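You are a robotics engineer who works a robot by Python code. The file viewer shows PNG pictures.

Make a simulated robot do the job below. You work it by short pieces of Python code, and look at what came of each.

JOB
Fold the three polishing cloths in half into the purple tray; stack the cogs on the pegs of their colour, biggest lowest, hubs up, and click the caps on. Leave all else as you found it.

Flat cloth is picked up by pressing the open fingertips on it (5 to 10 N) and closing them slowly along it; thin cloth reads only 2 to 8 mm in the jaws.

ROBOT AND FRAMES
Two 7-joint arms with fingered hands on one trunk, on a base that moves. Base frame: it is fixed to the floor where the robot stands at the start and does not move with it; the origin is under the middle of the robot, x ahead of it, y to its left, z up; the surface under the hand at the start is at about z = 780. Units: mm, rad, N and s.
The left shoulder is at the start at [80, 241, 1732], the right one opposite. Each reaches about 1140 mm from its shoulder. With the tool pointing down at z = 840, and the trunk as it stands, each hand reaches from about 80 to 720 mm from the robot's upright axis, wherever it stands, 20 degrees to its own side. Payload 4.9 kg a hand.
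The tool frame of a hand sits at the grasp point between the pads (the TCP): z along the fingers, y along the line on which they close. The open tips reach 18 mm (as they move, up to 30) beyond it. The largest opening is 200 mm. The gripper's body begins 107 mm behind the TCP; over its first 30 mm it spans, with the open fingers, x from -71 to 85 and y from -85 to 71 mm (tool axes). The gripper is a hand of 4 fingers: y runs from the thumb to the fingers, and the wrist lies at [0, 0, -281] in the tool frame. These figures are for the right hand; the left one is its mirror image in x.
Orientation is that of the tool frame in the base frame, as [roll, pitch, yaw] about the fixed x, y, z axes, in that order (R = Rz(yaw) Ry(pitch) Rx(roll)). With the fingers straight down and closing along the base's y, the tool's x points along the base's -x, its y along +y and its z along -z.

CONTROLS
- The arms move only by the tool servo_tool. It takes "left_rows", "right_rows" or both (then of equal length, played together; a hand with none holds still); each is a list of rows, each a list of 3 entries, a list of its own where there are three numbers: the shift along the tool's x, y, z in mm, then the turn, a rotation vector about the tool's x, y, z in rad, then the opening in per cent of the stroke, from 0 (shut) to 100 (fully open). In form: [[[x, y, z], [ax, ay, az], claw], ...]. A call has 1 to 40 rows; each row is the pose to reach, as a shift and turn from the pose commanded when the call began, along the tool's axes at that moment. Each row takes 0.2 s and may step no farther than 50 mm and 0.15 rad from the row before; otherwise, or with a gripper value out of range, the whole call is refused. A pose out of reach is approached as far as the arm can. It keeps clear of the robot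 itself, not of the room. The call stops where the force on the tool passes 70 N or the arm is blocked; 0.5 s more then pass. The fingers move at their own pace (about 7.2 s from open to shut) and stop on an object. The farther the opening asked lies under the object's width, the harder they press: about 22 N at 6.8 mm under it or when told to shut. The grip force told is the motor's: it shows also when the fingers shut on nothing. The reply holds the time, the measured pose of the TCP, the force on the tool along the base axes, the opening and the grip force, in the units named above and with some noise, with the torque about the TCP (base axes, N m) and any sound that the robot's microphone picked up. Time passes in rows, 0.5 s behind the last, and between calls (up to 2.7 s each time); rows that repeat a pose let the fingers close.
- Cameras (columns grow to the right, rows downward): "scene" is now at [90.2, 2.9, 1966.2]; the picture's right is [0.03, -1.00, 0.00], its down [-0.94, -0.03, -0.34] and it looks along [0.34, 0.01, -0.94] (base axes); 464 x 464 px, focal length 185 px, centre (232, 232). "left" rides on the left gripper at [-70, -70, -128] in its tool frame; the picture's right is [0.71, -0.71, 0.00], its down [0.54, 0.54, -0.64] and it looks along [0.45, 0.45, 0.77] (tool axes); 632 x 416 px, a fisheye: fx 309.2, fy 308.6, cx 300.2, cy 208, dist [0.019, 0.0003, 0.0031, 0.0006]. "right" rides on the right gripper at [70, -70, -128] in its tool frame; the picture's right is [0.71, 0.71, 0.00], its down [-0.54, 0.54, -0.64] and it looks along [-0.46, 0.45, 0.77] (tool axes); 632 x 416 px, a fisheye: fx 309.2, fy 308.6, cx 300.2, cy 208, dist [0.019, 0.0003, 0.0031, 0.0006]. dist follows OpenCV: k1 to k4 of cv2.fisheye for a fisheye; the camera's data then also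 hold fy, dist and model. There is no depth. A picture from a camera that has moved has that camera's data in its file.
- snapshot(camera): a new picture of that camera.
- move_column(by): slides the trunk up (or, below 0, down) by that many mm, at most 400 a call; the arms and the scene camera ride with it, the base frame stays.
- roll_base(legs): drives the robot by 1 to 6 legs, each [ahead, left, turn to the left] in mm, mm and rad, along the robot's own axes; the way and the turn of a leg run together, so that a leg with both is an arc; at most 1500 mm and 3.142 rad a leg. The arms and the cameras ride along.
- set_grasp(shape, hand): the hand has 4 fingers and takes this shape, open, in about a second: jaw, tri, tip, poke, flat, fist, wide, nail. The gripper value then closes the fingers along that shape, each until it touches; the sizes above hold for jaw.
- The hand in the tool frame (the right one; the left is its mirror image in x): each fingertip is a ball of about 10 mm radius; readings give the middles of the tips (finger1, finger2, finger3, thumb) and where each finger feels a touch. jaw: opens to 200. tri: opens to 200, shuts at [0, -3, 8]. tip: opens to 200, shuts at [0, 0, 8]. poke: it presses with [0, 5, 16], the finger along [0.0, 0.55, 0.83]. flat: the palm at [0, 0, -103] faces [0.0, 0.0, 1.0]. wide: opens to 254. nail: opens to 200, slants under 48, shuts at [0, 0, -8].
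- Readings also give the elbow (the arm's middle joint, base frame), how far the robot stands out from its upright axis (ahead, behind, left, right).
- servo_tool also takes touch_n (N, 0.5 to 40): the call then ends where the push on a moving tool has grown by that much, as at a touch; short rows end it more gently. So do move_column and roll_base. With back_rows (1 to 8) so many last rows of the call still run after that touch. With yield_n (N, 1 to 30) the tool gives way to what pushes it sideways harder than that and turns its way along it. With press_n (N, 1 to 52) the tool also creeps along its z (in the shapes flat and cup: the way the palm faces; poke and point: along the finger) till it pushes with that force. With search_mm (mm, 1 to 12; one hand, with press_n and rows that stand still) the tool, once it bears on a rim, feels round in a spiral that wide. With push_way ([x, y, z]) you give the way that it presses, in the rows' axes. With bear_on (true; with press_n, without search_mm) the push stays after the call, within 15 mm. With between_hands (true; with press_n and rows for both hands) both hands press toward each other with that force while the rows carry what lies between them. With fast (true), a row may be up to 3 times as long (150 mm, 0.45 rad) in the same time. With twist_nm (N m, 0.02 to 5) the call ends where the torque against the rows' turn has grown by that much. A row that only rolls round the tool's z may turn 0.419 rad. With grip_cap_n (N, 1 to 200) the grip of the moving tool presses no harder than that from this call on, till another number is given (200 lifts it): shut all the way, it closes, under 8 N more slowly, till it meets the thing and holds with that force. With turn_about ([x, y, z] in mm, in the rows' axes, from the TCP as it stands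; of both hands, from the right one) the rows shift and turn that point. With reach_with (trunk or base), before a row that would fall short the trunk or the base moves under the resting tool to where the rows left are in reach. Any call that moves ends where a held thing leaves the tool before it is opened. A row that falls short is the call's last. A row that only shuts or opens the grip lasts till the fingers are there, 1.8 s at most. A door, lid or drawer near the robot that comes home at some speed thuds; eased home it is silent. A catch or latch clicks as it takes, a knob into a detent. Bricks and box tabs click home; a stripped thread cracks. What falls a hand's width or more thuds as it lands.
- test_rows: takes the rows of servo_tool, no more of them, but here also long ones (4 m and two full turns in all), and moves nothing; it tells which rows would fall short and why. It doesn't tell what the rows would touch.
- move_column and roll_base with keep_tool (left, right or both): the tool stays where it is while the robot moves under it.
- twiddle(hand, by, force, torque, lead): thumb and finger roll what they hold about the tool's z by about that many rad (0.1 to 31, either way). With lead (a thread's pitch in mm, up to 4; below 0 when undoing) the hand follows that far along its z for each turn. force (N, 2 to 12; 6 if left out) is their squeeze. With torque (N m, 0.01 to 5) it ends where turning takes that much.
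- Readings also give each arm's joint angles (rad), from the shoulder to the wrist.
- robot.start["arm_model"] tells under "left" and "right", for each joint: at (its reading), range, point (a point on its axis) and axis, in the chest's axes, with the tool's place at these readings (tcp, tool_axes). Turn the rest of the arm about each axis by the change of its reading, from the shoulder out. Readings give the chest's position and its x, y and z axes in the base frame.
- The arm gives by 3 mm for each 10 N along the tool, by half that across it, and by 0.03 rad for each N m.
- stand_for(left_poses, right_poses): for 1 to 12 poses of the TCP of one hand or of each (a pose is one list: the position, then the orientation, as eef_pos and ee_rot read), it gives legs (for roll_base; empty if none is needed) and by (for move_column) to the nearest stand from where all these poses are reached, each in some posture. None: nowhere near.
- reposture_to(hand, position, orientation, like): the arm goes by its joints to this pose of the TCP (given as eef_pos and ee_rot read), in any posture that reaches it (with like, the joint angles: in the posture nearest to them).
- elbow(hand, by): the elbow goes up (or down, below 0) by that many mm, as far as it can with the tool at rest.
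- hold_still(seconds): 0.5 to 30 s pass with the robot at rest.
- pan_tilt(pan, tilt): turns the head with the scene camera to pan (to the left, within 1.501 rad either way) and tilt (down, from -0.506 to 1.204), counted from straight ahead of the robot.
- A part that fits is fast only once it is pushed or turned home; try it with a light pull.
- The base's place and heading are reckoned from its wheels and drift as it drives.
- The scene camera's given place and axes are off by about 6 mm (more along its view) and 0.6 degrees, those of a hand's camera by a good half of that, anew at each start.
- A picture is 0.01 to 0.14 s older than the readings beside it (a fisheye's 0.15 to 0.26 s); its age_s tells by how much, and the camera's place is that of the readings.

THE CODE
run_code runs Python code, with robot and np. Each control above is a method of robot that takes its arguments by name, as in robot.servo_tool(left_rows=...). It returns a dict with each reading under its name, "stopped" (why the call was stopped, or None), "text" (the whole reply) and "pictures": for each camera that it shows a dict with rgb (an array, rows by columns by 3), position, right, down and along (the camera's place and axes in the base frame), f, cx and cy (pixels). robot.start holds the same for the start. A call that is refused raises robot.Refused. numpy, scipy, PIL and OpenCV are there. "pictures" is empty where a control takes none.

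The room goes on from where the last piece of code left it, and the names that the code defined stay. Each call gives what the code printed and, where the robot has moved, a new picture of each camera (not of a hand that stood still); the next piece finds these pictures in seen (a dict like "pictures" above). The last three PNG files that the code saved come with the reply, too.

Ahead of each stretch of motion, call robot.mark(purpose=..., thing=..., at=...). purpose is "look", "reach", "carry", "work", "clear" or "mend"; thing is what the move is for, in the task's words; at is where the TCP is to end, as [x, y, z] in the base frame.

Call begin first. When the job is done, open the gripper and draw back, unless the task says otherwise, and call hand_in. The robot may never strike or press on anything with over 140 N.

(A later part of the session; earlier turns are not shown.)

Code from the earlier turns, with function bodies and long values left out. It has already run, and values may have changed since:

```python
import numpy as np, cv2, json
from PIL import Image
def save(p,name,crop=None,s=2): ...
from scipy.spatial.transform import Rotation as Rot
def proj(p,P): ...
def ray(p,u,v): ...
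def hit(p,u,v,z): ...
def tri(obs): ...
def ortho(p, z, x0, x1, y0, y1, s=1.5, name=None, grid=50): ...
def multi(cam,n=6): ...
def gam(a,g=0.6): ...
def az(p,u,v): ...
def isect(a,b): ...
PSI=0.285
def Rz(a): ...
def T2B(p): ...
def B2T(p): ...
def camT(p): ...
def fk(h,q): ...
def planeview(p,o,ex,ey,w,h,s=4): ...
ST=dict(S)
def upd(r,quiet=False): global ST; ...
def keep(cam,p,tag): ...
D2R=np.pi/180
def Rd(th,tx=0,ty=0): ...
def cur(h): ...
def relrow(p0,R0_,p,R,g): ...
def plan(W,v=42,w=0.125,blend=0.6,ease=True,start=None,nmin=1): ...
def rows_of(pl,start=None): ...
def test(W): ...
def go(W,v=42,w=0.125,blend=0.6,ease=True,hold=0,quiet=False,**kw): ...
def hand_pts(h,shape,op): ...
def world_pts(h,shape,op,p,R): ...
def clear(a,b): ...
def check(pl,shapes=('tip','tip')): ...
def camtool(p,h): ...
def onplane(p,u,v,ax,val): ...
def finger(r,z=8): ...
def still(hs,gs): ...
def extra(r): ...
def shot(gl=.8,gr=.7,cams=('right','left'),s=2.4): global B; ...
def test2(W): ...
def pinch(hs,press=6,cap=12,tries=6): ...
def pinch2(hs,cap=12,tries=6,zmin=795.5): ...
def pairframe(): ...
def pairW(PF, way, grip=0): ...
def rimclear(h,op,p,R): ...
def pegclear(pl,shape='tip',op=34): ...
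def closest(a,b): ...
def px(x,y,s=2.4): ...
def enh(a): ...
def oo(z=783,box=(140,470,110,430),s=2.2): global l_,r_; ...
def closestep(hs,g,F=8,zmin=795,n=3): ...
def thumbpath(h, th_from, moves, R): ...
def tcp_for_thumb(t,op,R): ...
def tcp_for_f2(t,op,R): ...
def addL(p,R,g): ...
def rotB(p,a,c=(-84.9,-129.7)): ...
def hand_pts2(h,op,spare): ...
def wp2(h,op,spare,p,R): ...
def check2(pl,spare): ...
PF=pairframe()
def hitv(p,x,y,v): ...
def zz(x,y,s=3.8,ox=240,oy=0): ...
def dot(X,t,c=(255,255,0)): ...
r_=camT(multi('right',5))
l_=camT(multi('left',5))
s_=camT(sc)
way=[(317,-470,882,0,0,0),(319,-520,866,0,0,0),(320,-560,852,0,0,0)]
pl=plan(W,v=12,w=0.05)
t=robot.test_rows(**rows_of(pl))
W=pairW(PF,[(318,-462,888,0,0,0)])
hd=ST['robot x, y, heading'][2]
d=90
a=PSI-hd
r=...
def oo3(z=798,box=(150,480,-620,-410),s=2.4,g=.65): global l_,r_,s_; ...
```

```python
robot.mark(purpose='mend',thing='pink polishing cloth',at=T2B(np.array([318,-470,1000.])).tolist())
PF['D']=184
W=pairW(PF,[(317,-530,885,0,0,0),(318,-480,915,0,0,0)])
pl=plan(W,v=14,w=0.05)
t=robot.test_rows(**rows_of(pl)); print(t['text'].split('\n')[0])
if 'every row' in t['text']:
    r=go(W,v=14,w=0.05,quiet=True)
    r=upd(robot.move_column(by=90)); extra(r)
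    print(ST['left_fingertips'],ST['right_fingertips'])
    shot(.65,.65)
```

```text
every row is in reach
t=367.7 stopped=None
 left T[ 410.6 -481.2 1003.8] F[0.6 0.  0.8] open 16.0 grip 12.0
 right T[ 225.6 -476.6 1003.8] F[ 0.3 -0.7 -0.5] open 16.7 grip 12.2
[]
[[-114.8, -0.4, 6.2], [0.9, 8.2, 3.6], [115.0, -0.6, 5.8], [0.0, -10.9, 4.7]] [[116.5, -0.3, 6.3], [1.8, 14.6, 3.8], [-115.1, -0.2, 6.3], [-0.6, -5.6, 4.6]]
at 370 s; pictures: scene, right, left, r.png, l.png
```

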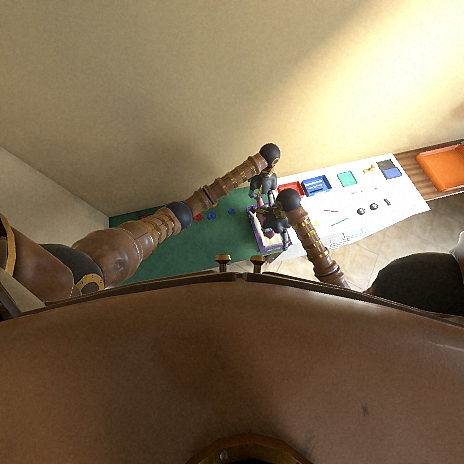

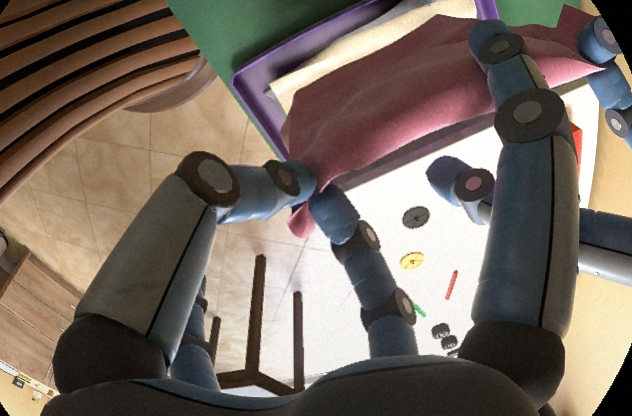

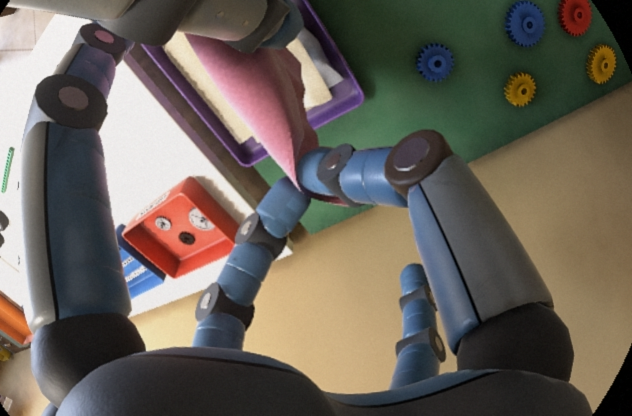

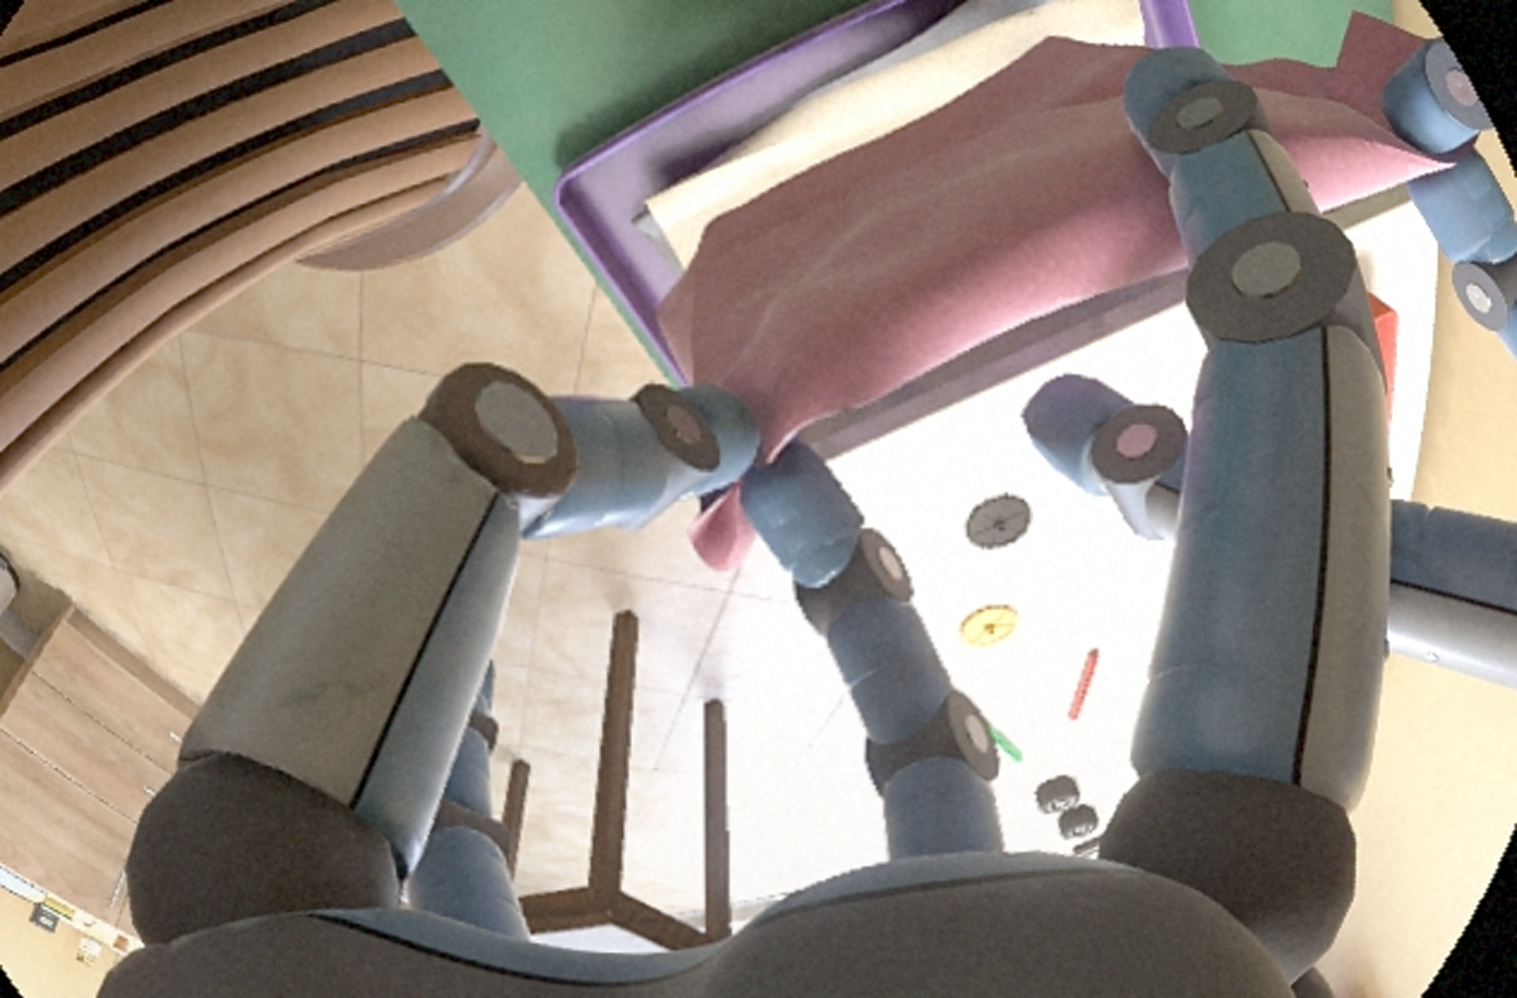

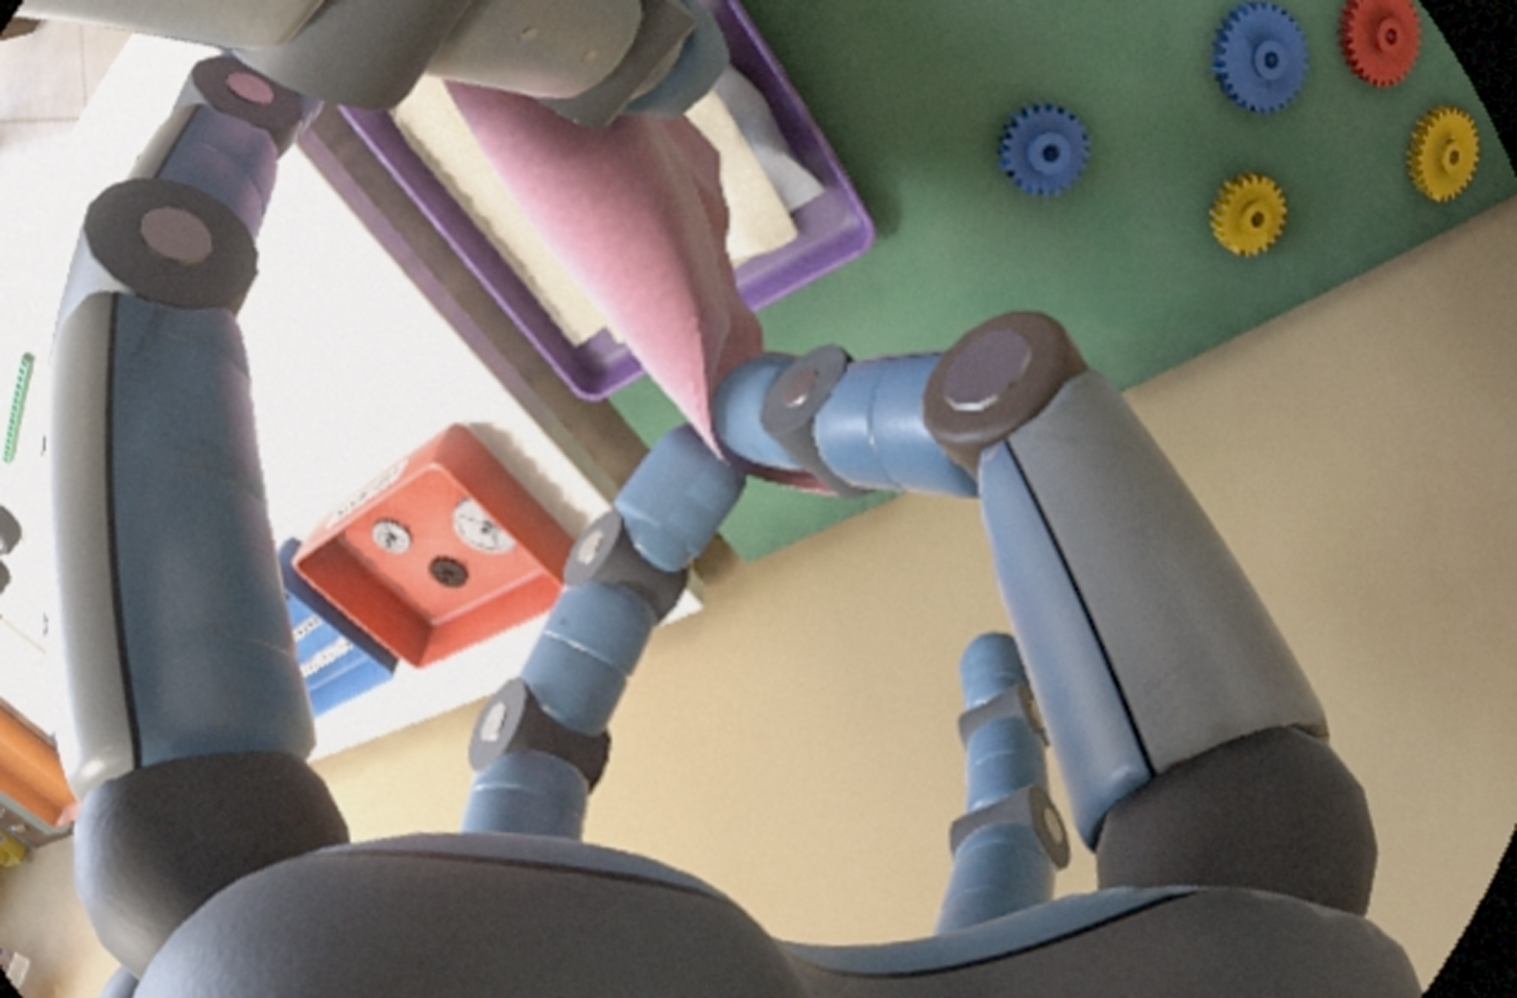

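```python
r_=camT(multi('right',5)); l_=camT(multi('left',5)); s_=camT(multi('scene',12))
print('F',tri([(r_,*px(1050,37)),(l_,*px(720,153))]))
for q in [(660,315),(712,222),(870,145),(695,268)]:
    print(q,[hit(r_,*px(*q),z).round().tolist() for z in (820,850,880,910,940)])
save(gam(r_['rgb'],.55),'zr.png',(240,0,632,260),3.8)
save(gam(s_['rgb'],.7),'zs.png',(240,170,310,260),12)
```

```text
F (array([ 379.79688796, -464.87016116,  842.76417303]), [1.2822933901571951, 1.2822933901572955])
(660, 315) [[178.0, -506.0, 820.0], [187.0, -495.0, 850.0], [196.0, -484.0, 880.0], [205.0, -473.0, 910.0], [214.0, -462.0, 940.0]]
(712, 222) [[221.0, -479.0, 820.0], [226.0, -471.0, 850.0], [231.0, -462.0, 880.0], [236.0, -454.0, 910.0], [241.0, -446.0, 940.0]]
(870, 145) [[297.0, -481.0, 820.0], [294.0, -472.0, 850.0], [292.0, -464.0, 880.0], [290.0, -455.0, 910.0], [287.0, -447.0, 940.0]]
(695, 268) [[204.0, -494.0, 820.0], [210.0, -484.0, 850.0], [217.0, -474.0, 880.0], [223.0, -465.0, 910.0], [230.0, -455.0, 940.0]]
at 370 s; pictures: zr.png, zs.png
```

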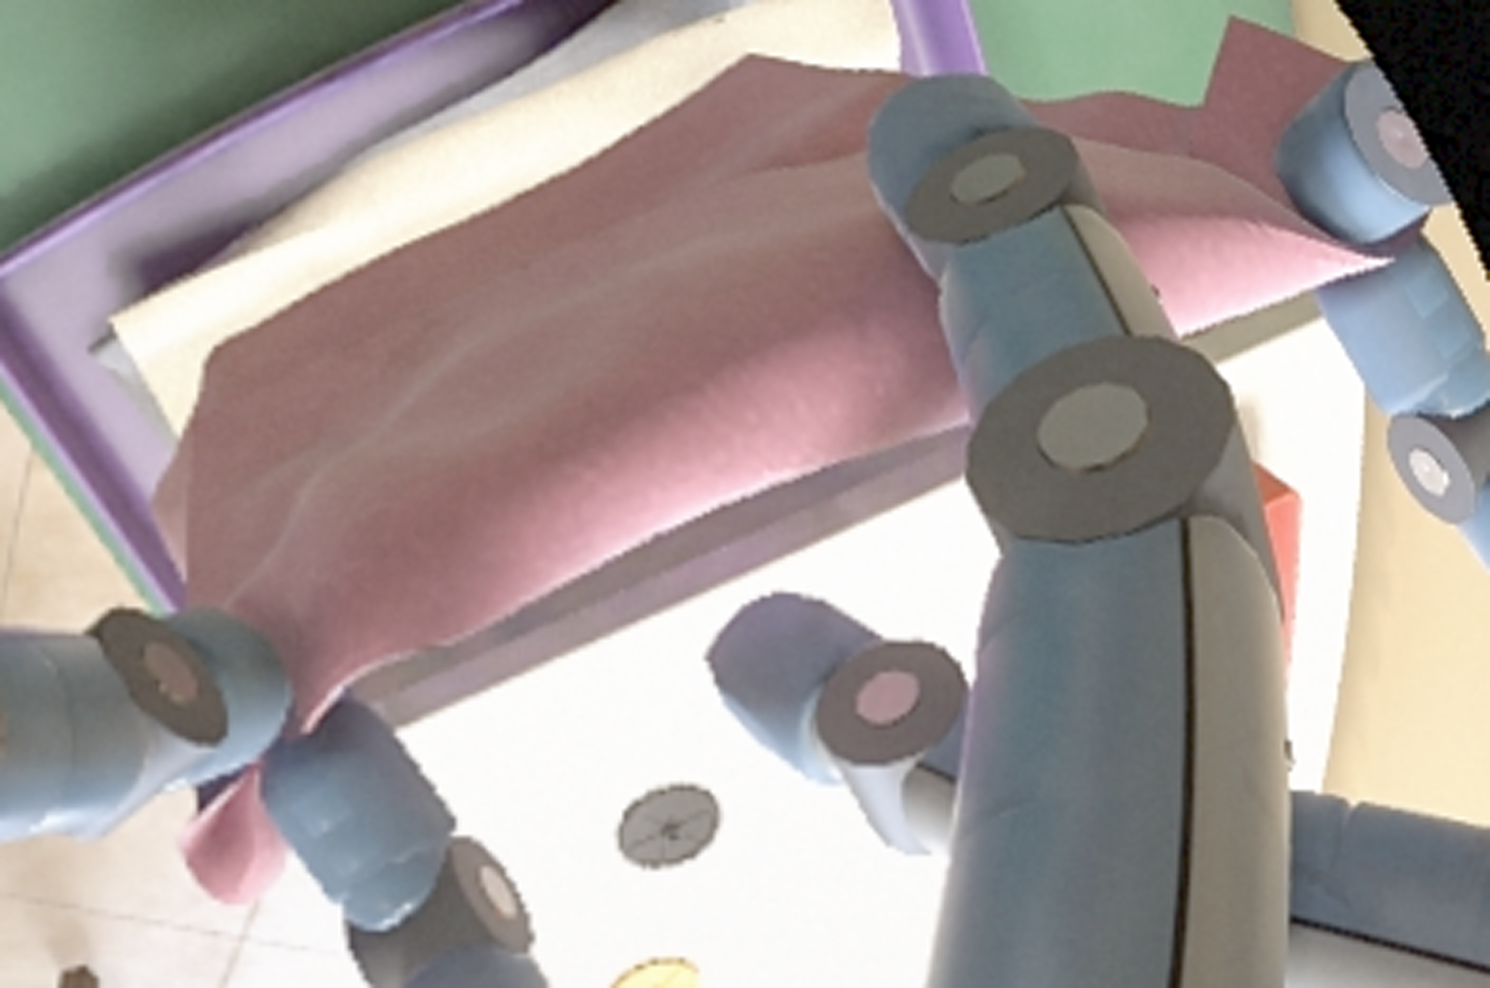

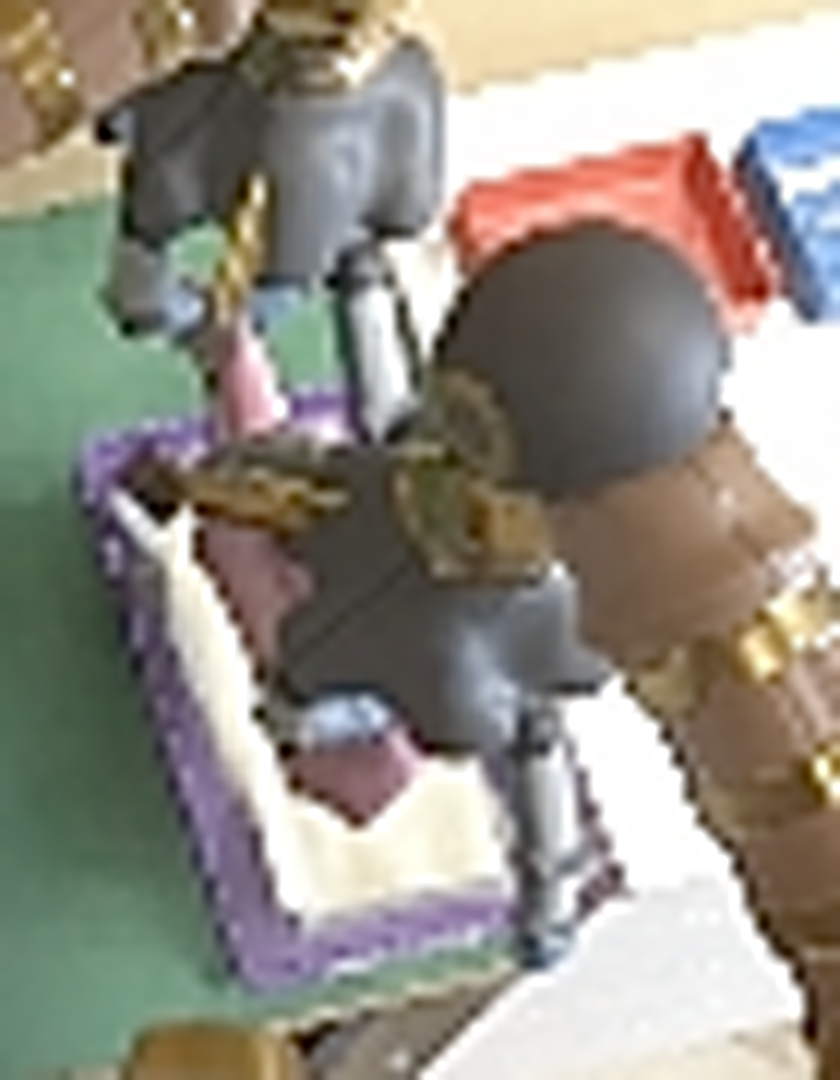

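```python
def pairW2(way,grip=0):
    # way: (pL,pR,tilt) pinch points in T; hands keep their yaw relative to the pinch line
    W={'left':[],'right':[]}
    for pl_,pr_,tilt in way:
        d=np.array(pl_,float)-np.array(pr_,float); ang=np.arctan2(d[1],d[0])
        for h,q in(('left',pl_),('right',pr_)):
            R0_=PF['R'][h]; sg=np.sign(R0_[1,1])
            R=Rz(ang*PF.get('follow',1))@R0_@Rot.from_rotvec([sg*tilt*D2R,0,0]).as_matrix()
            W[h].append((np.array(q,float)-R@[0,PF['y'][h],4],R,grip))
    return W
def pinch(h):
    p,R=cur(h); return p+R@[0,PF['y'][h],4]
def dist(pl): return [round(float(np.linalg.norm((a[0]+a[1]@[0,PF['y']['left'],4])-(b[0]+b[1]@[0,PF['y']['right'],4])))) for a,b in zip(pl['left'],pl['right'])]
print(pinch('left'),pinch('right'))
W=pairW2([((409,-468,1012),(226.5,-468,975),0),((407,-460,1010),(229.5,-460,958),0)])
pl=plan(W,v=10,w=0.05); print(dist(pl),check2(pl,dict(left=116,right=116)))
t=robot.test_rows(**rows_of(pl)); print(t['text'].split('\n')[0])
if 'every row' in t['text'] and min(check2(pl,dict(left=116,right=116)))>8:
    r=go(W,v=10,w=0.05,hold=2); extra(r)
    print(ST['left_fingertips'],ST['right_fingertips'])
    shot(.65,.65)
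```

```text
[ 410.17577139 -480.14138677  999.80457305] [ 226.85524867 -480.87572679  999.79356141]
[183, 184, 185, 185, 185, 185] [22, 22, 22, 21, 20, 20]
every row is in reach
t=371.6 stopped=None
 left T[ 407.3 -461.  1014.6] F[-0.7  0.4 -0.4] open 16.0 grip 12.0
 right T[ 227.6 -455.3  962.5] F[-0.4 -0.4  1.6] open 16.7 grip 11.8
[]
[[-114.8, -0.4, 6.2], [0.9, 8.2, 3.6], [115.0, -0.6, 5.8], [0.0, -10.9, 4.7]] [[116.5, -0.3, 6.3], [1.8, 14.6, 3.8], [-115.1, -0.2, 6.3], [-0.6, -5.6, 4.6]]
at 372 s; pictures: scene, right, left, r.png, l.png
```

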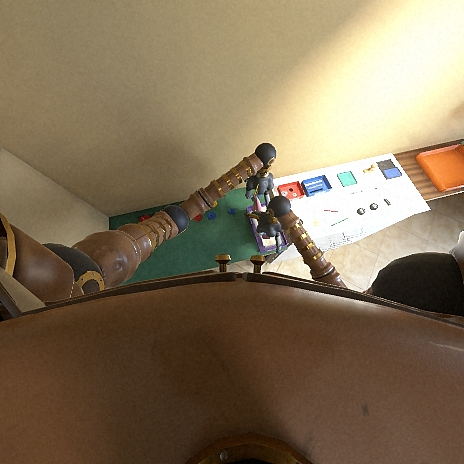

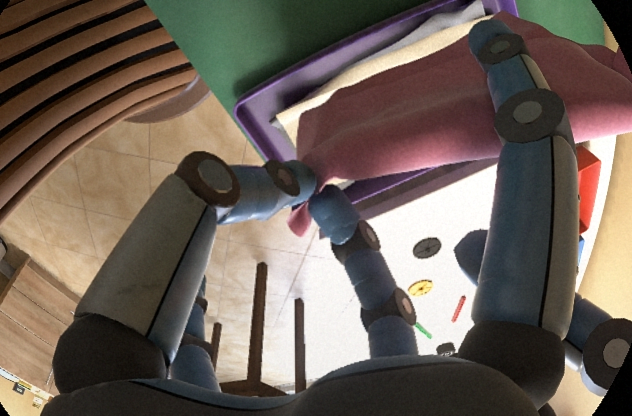

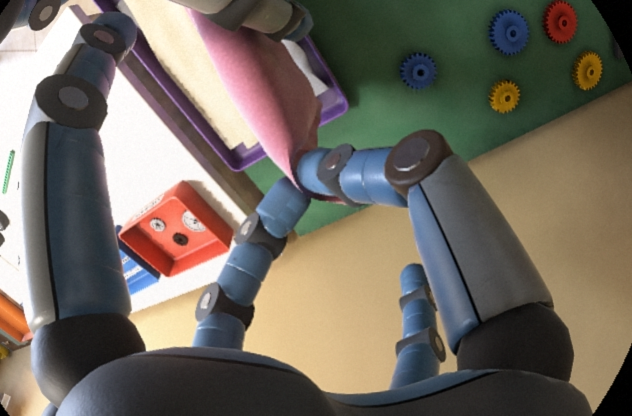

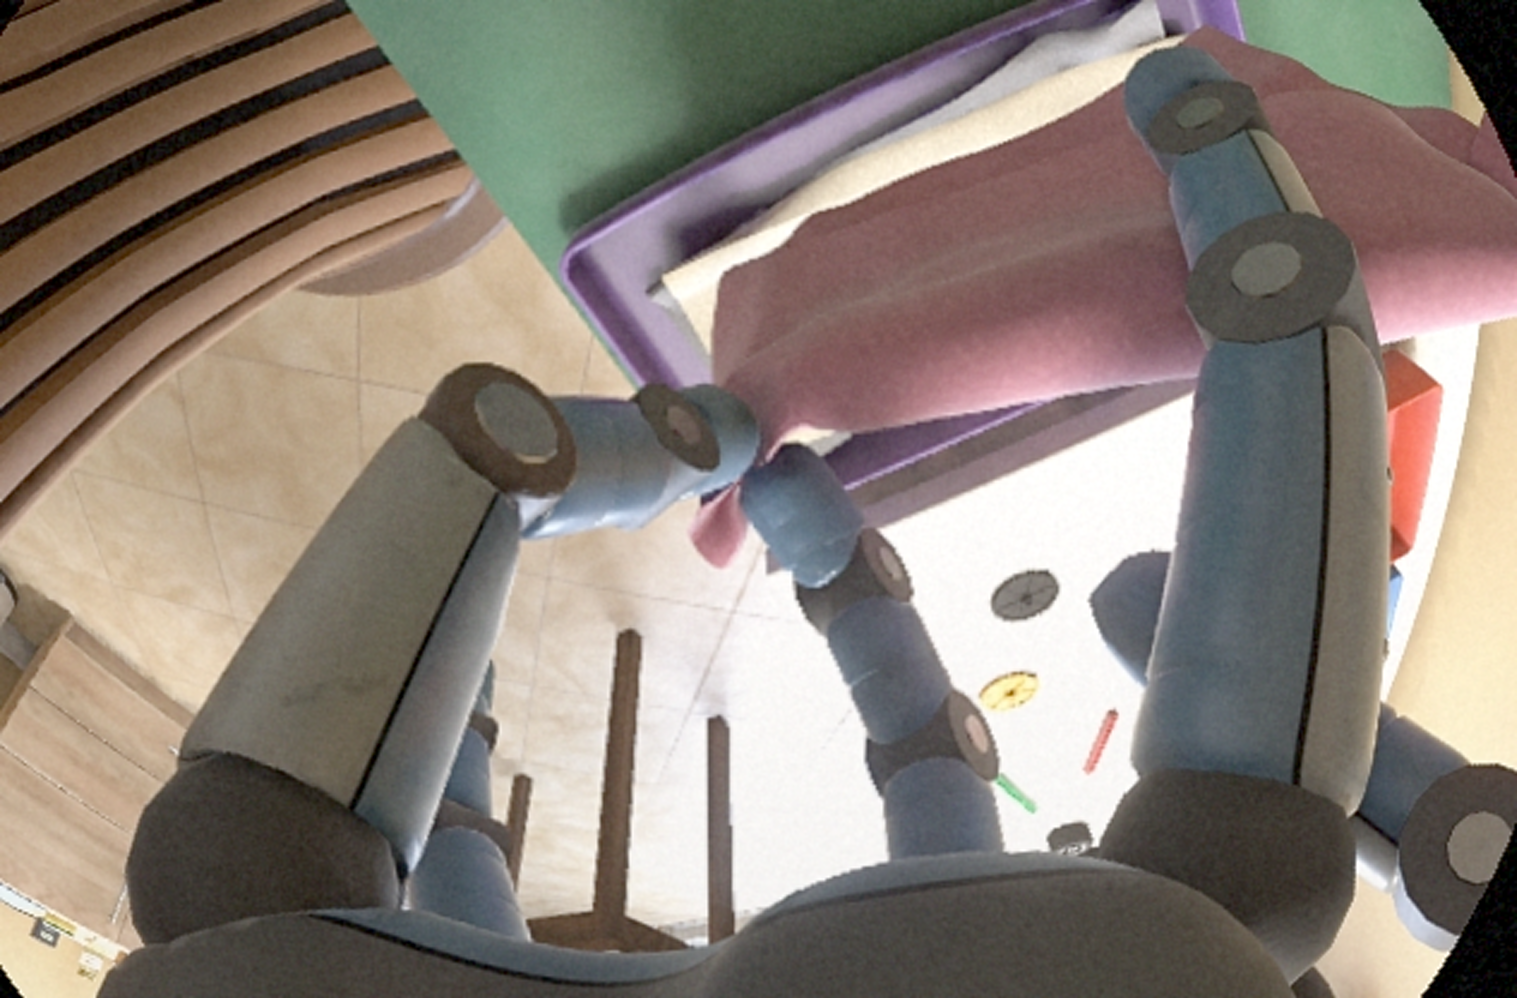

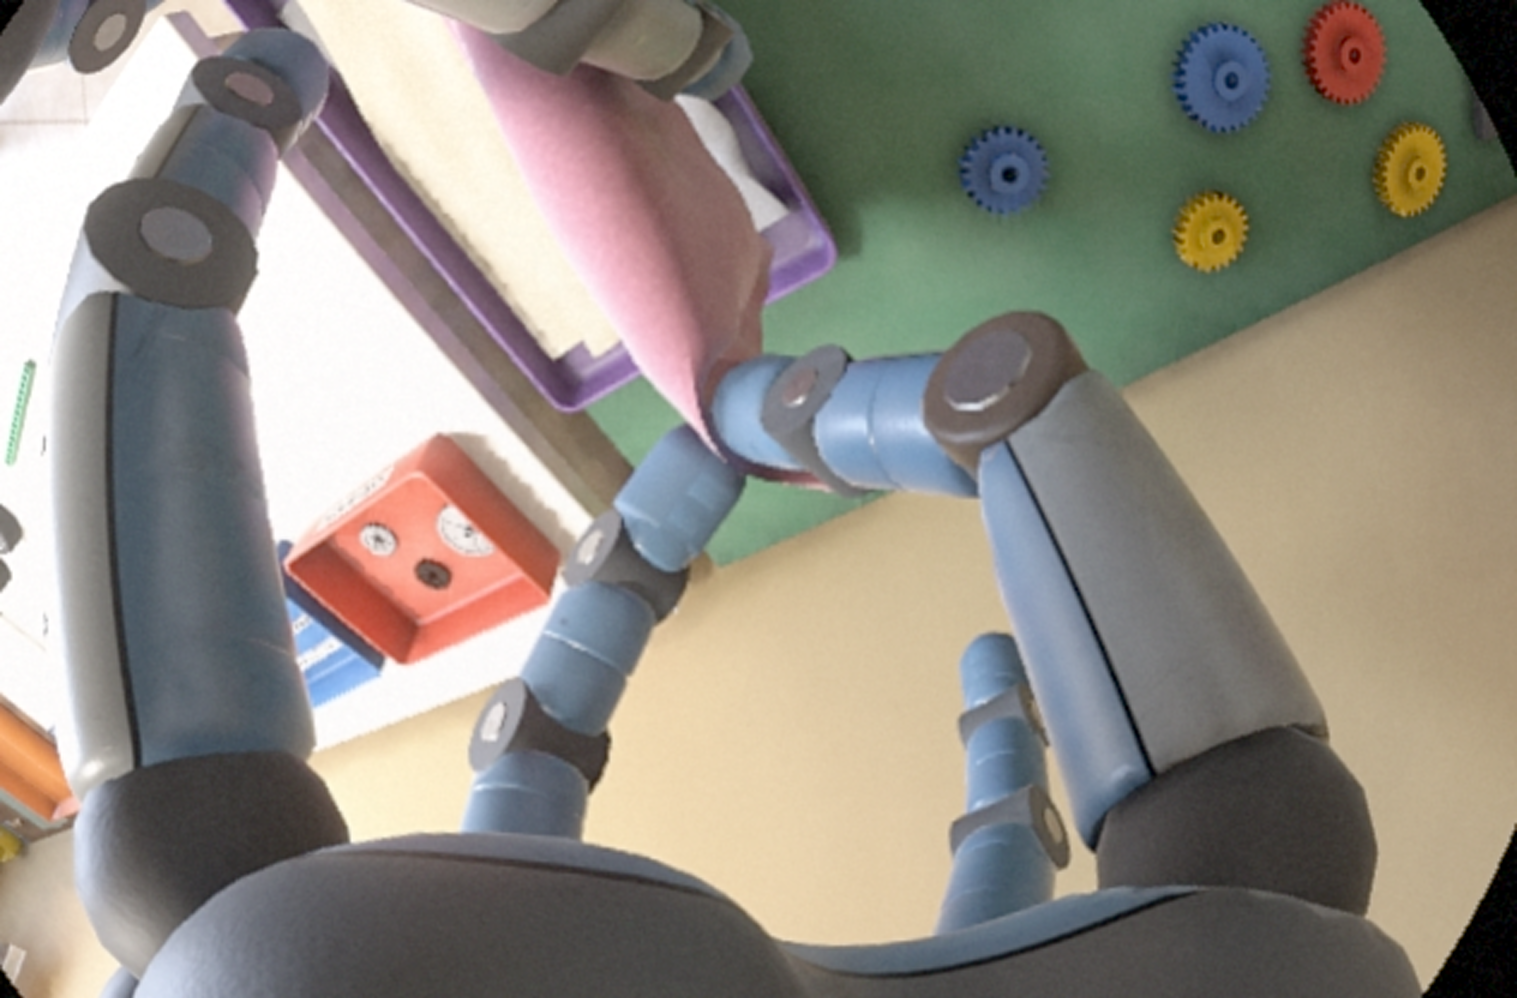

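```python
r_=camT(multi('right',5)); l_=camT(multi('left',5)); s_=camT(multi('scene',12))
print('F',tri([(r_,*px(1200,27)),(l_,*px(768,245))]))
for q in [(722,272),(780,245),(812,213),(990,145)]:
    print(q,[hit(r_,*px(*q),z).round().tolist() for z in (820,835,850,880,900)])
save(gam(r_['rgb'],.55),'zr.png',(250,60,430,260),6)
save(gam(s_['rgb'],.7),'zs.png',(240,170,310,260),12)
```

```text
F (array([ 421.94947738, -449.67680195,  845.82526842]), [2.36509269045874, 2.3650926904587766])
(722, 272) [[223.0, -466.0, 820.0], [226.0, -461.0, 835.0], [229.0, -456.0, 850.0], [234.0, -445.0, 880.0], [238.0, -438.0, 900.0]]
(780, 245) [[248.0, -468.0, 820.0], [249.0, -462.0, 835.0], [251.0, -457.0, 850.0], [254.0, -446.0, 880.0], [256.0, -439.0, 900.0]]
(812, 213) [[264.0, -462.0, 820.0], [265.0, -457.0, 835.0], [266.0, -452.0, 850.0], [267.0, -442.0, 880.0], [267.0, -435.0, 900.0]]
(990, 145) [[337.0, -468.0, 820.0], [334.0, -462.0, 835.0], [330.0, -457.0, 850.0], [323.0, -446.0, 880.0], [319.0, -439.0, 900.0]]
at 372 s; pictures: zr.png, zs.png
```

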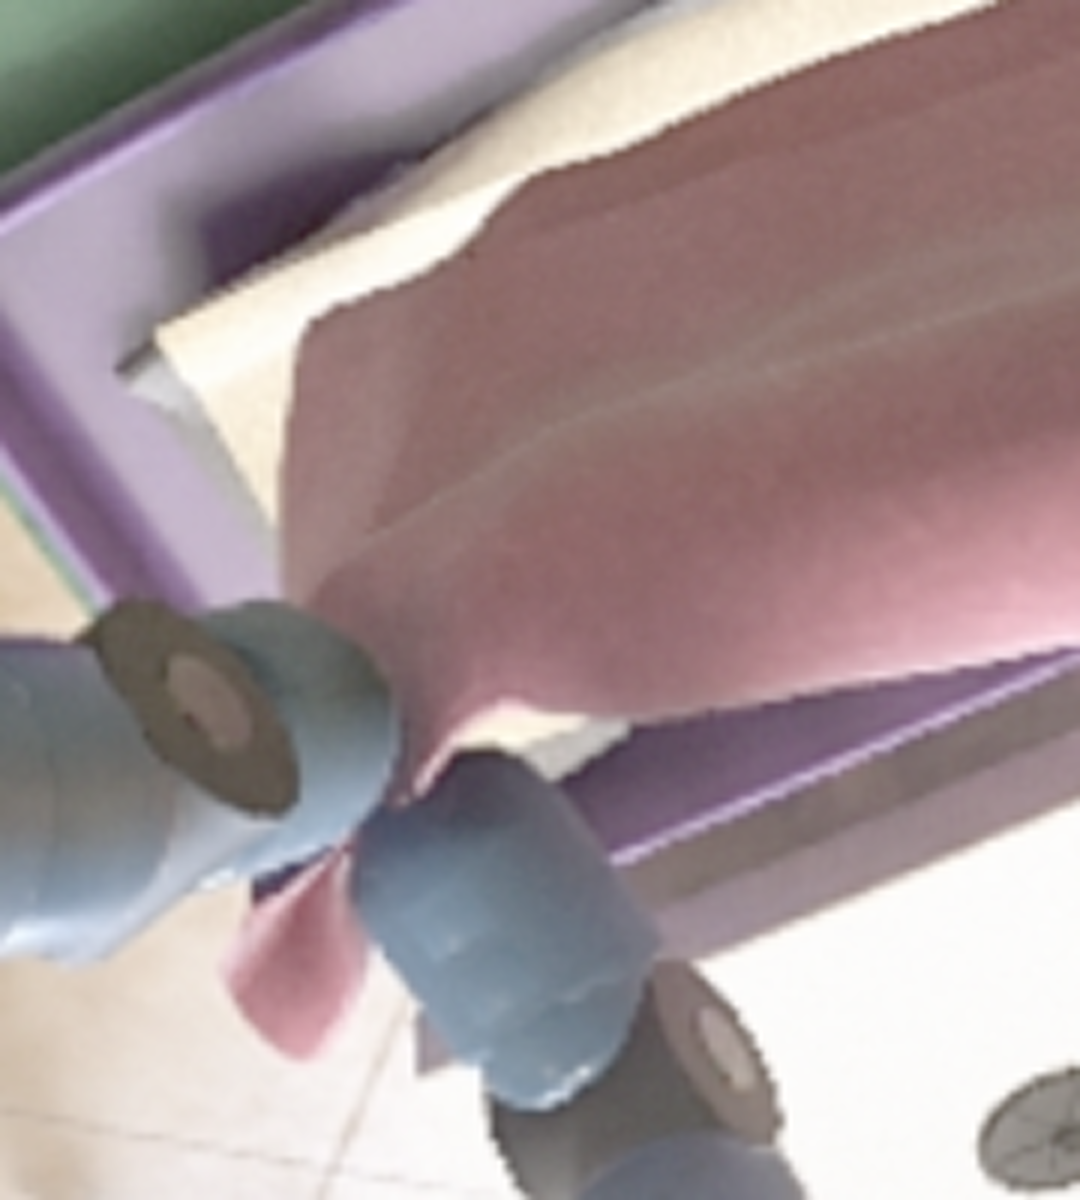

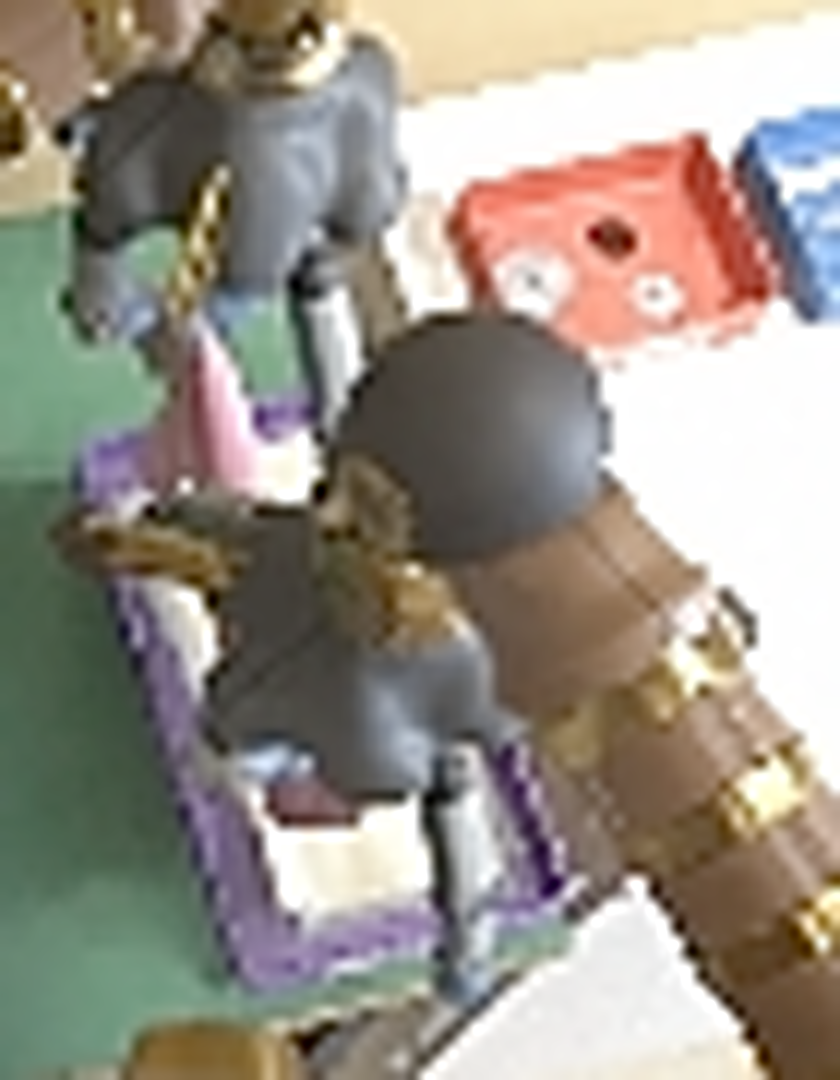

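```python
robot.mark(purpose='work',thing='pink polishing cloth',at=T2B(np.array([330,-493,888.])).tolist())
W=pairW2([((366,-450,1010),(189,-450,958),0)])
pl=plan(W,v=12,w=0.05); print(dist(pl),min(check2(pl,dict(left=116,right=116))))
t=robot.test_rows(**rows_of(pl)); print(t['text'].split('\n')[0])
if 'every row' in t['text']:
    r=go(W,v=12,w=0.05,quiet=True)
    r=upd(robot.move_column(by=-44),True)
    W=pairW2([((373,-452,955),(196,-452,904),0),((400,-470,933),(222,-470,884),0),((420,-497,912),(241,-492,866),0)])
    pl=plan(W,v=9,w=0.05); print(dist(pl),min(check2(pl,dict(left=116,right=116))))
    t=robot.test_rows(**rows_of(pl)); print(t['text'].split('\n')[0])
    if 'every row' in t['text']:
        r=go(W,v=9,w=0.05,hold=1); extra(r)
    print(ST['left_fingertips'],ST['right_fingertips'])
    shot(.65,.65); oo3()
```

```text
[185, 185, 185, 185, 184] 20
every row is in reach
[184, 184, 184, 184, 184, 185, 185, 185, 185, 185, 185, 185] 20
every row is in reach
t=378.1 stopped=None
 left T[ 419.6 -498.4  916.1] F[-0.5  0.5  0.8] open 16.0 grip 12.7
 right T[ 239.2 -487.9  869.5] F[-0.2  1.2  0.9] open 16.7 grip 12.2
[]
[[-114.8, -0.4, 6.2], [0.9, 8.2, 3.6], [115.0, -0.6, 5.8], [0.0, -10.9, 4.7]] [[116.5, -0.3, 6.3], [1.8, 14.6, 3.8], [-115.1, -0.2, 6.3], [-0.6, -5.6, 4.6]]
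at 378 s; pictures: scene, right, left, r.png, l.png, o.png
```

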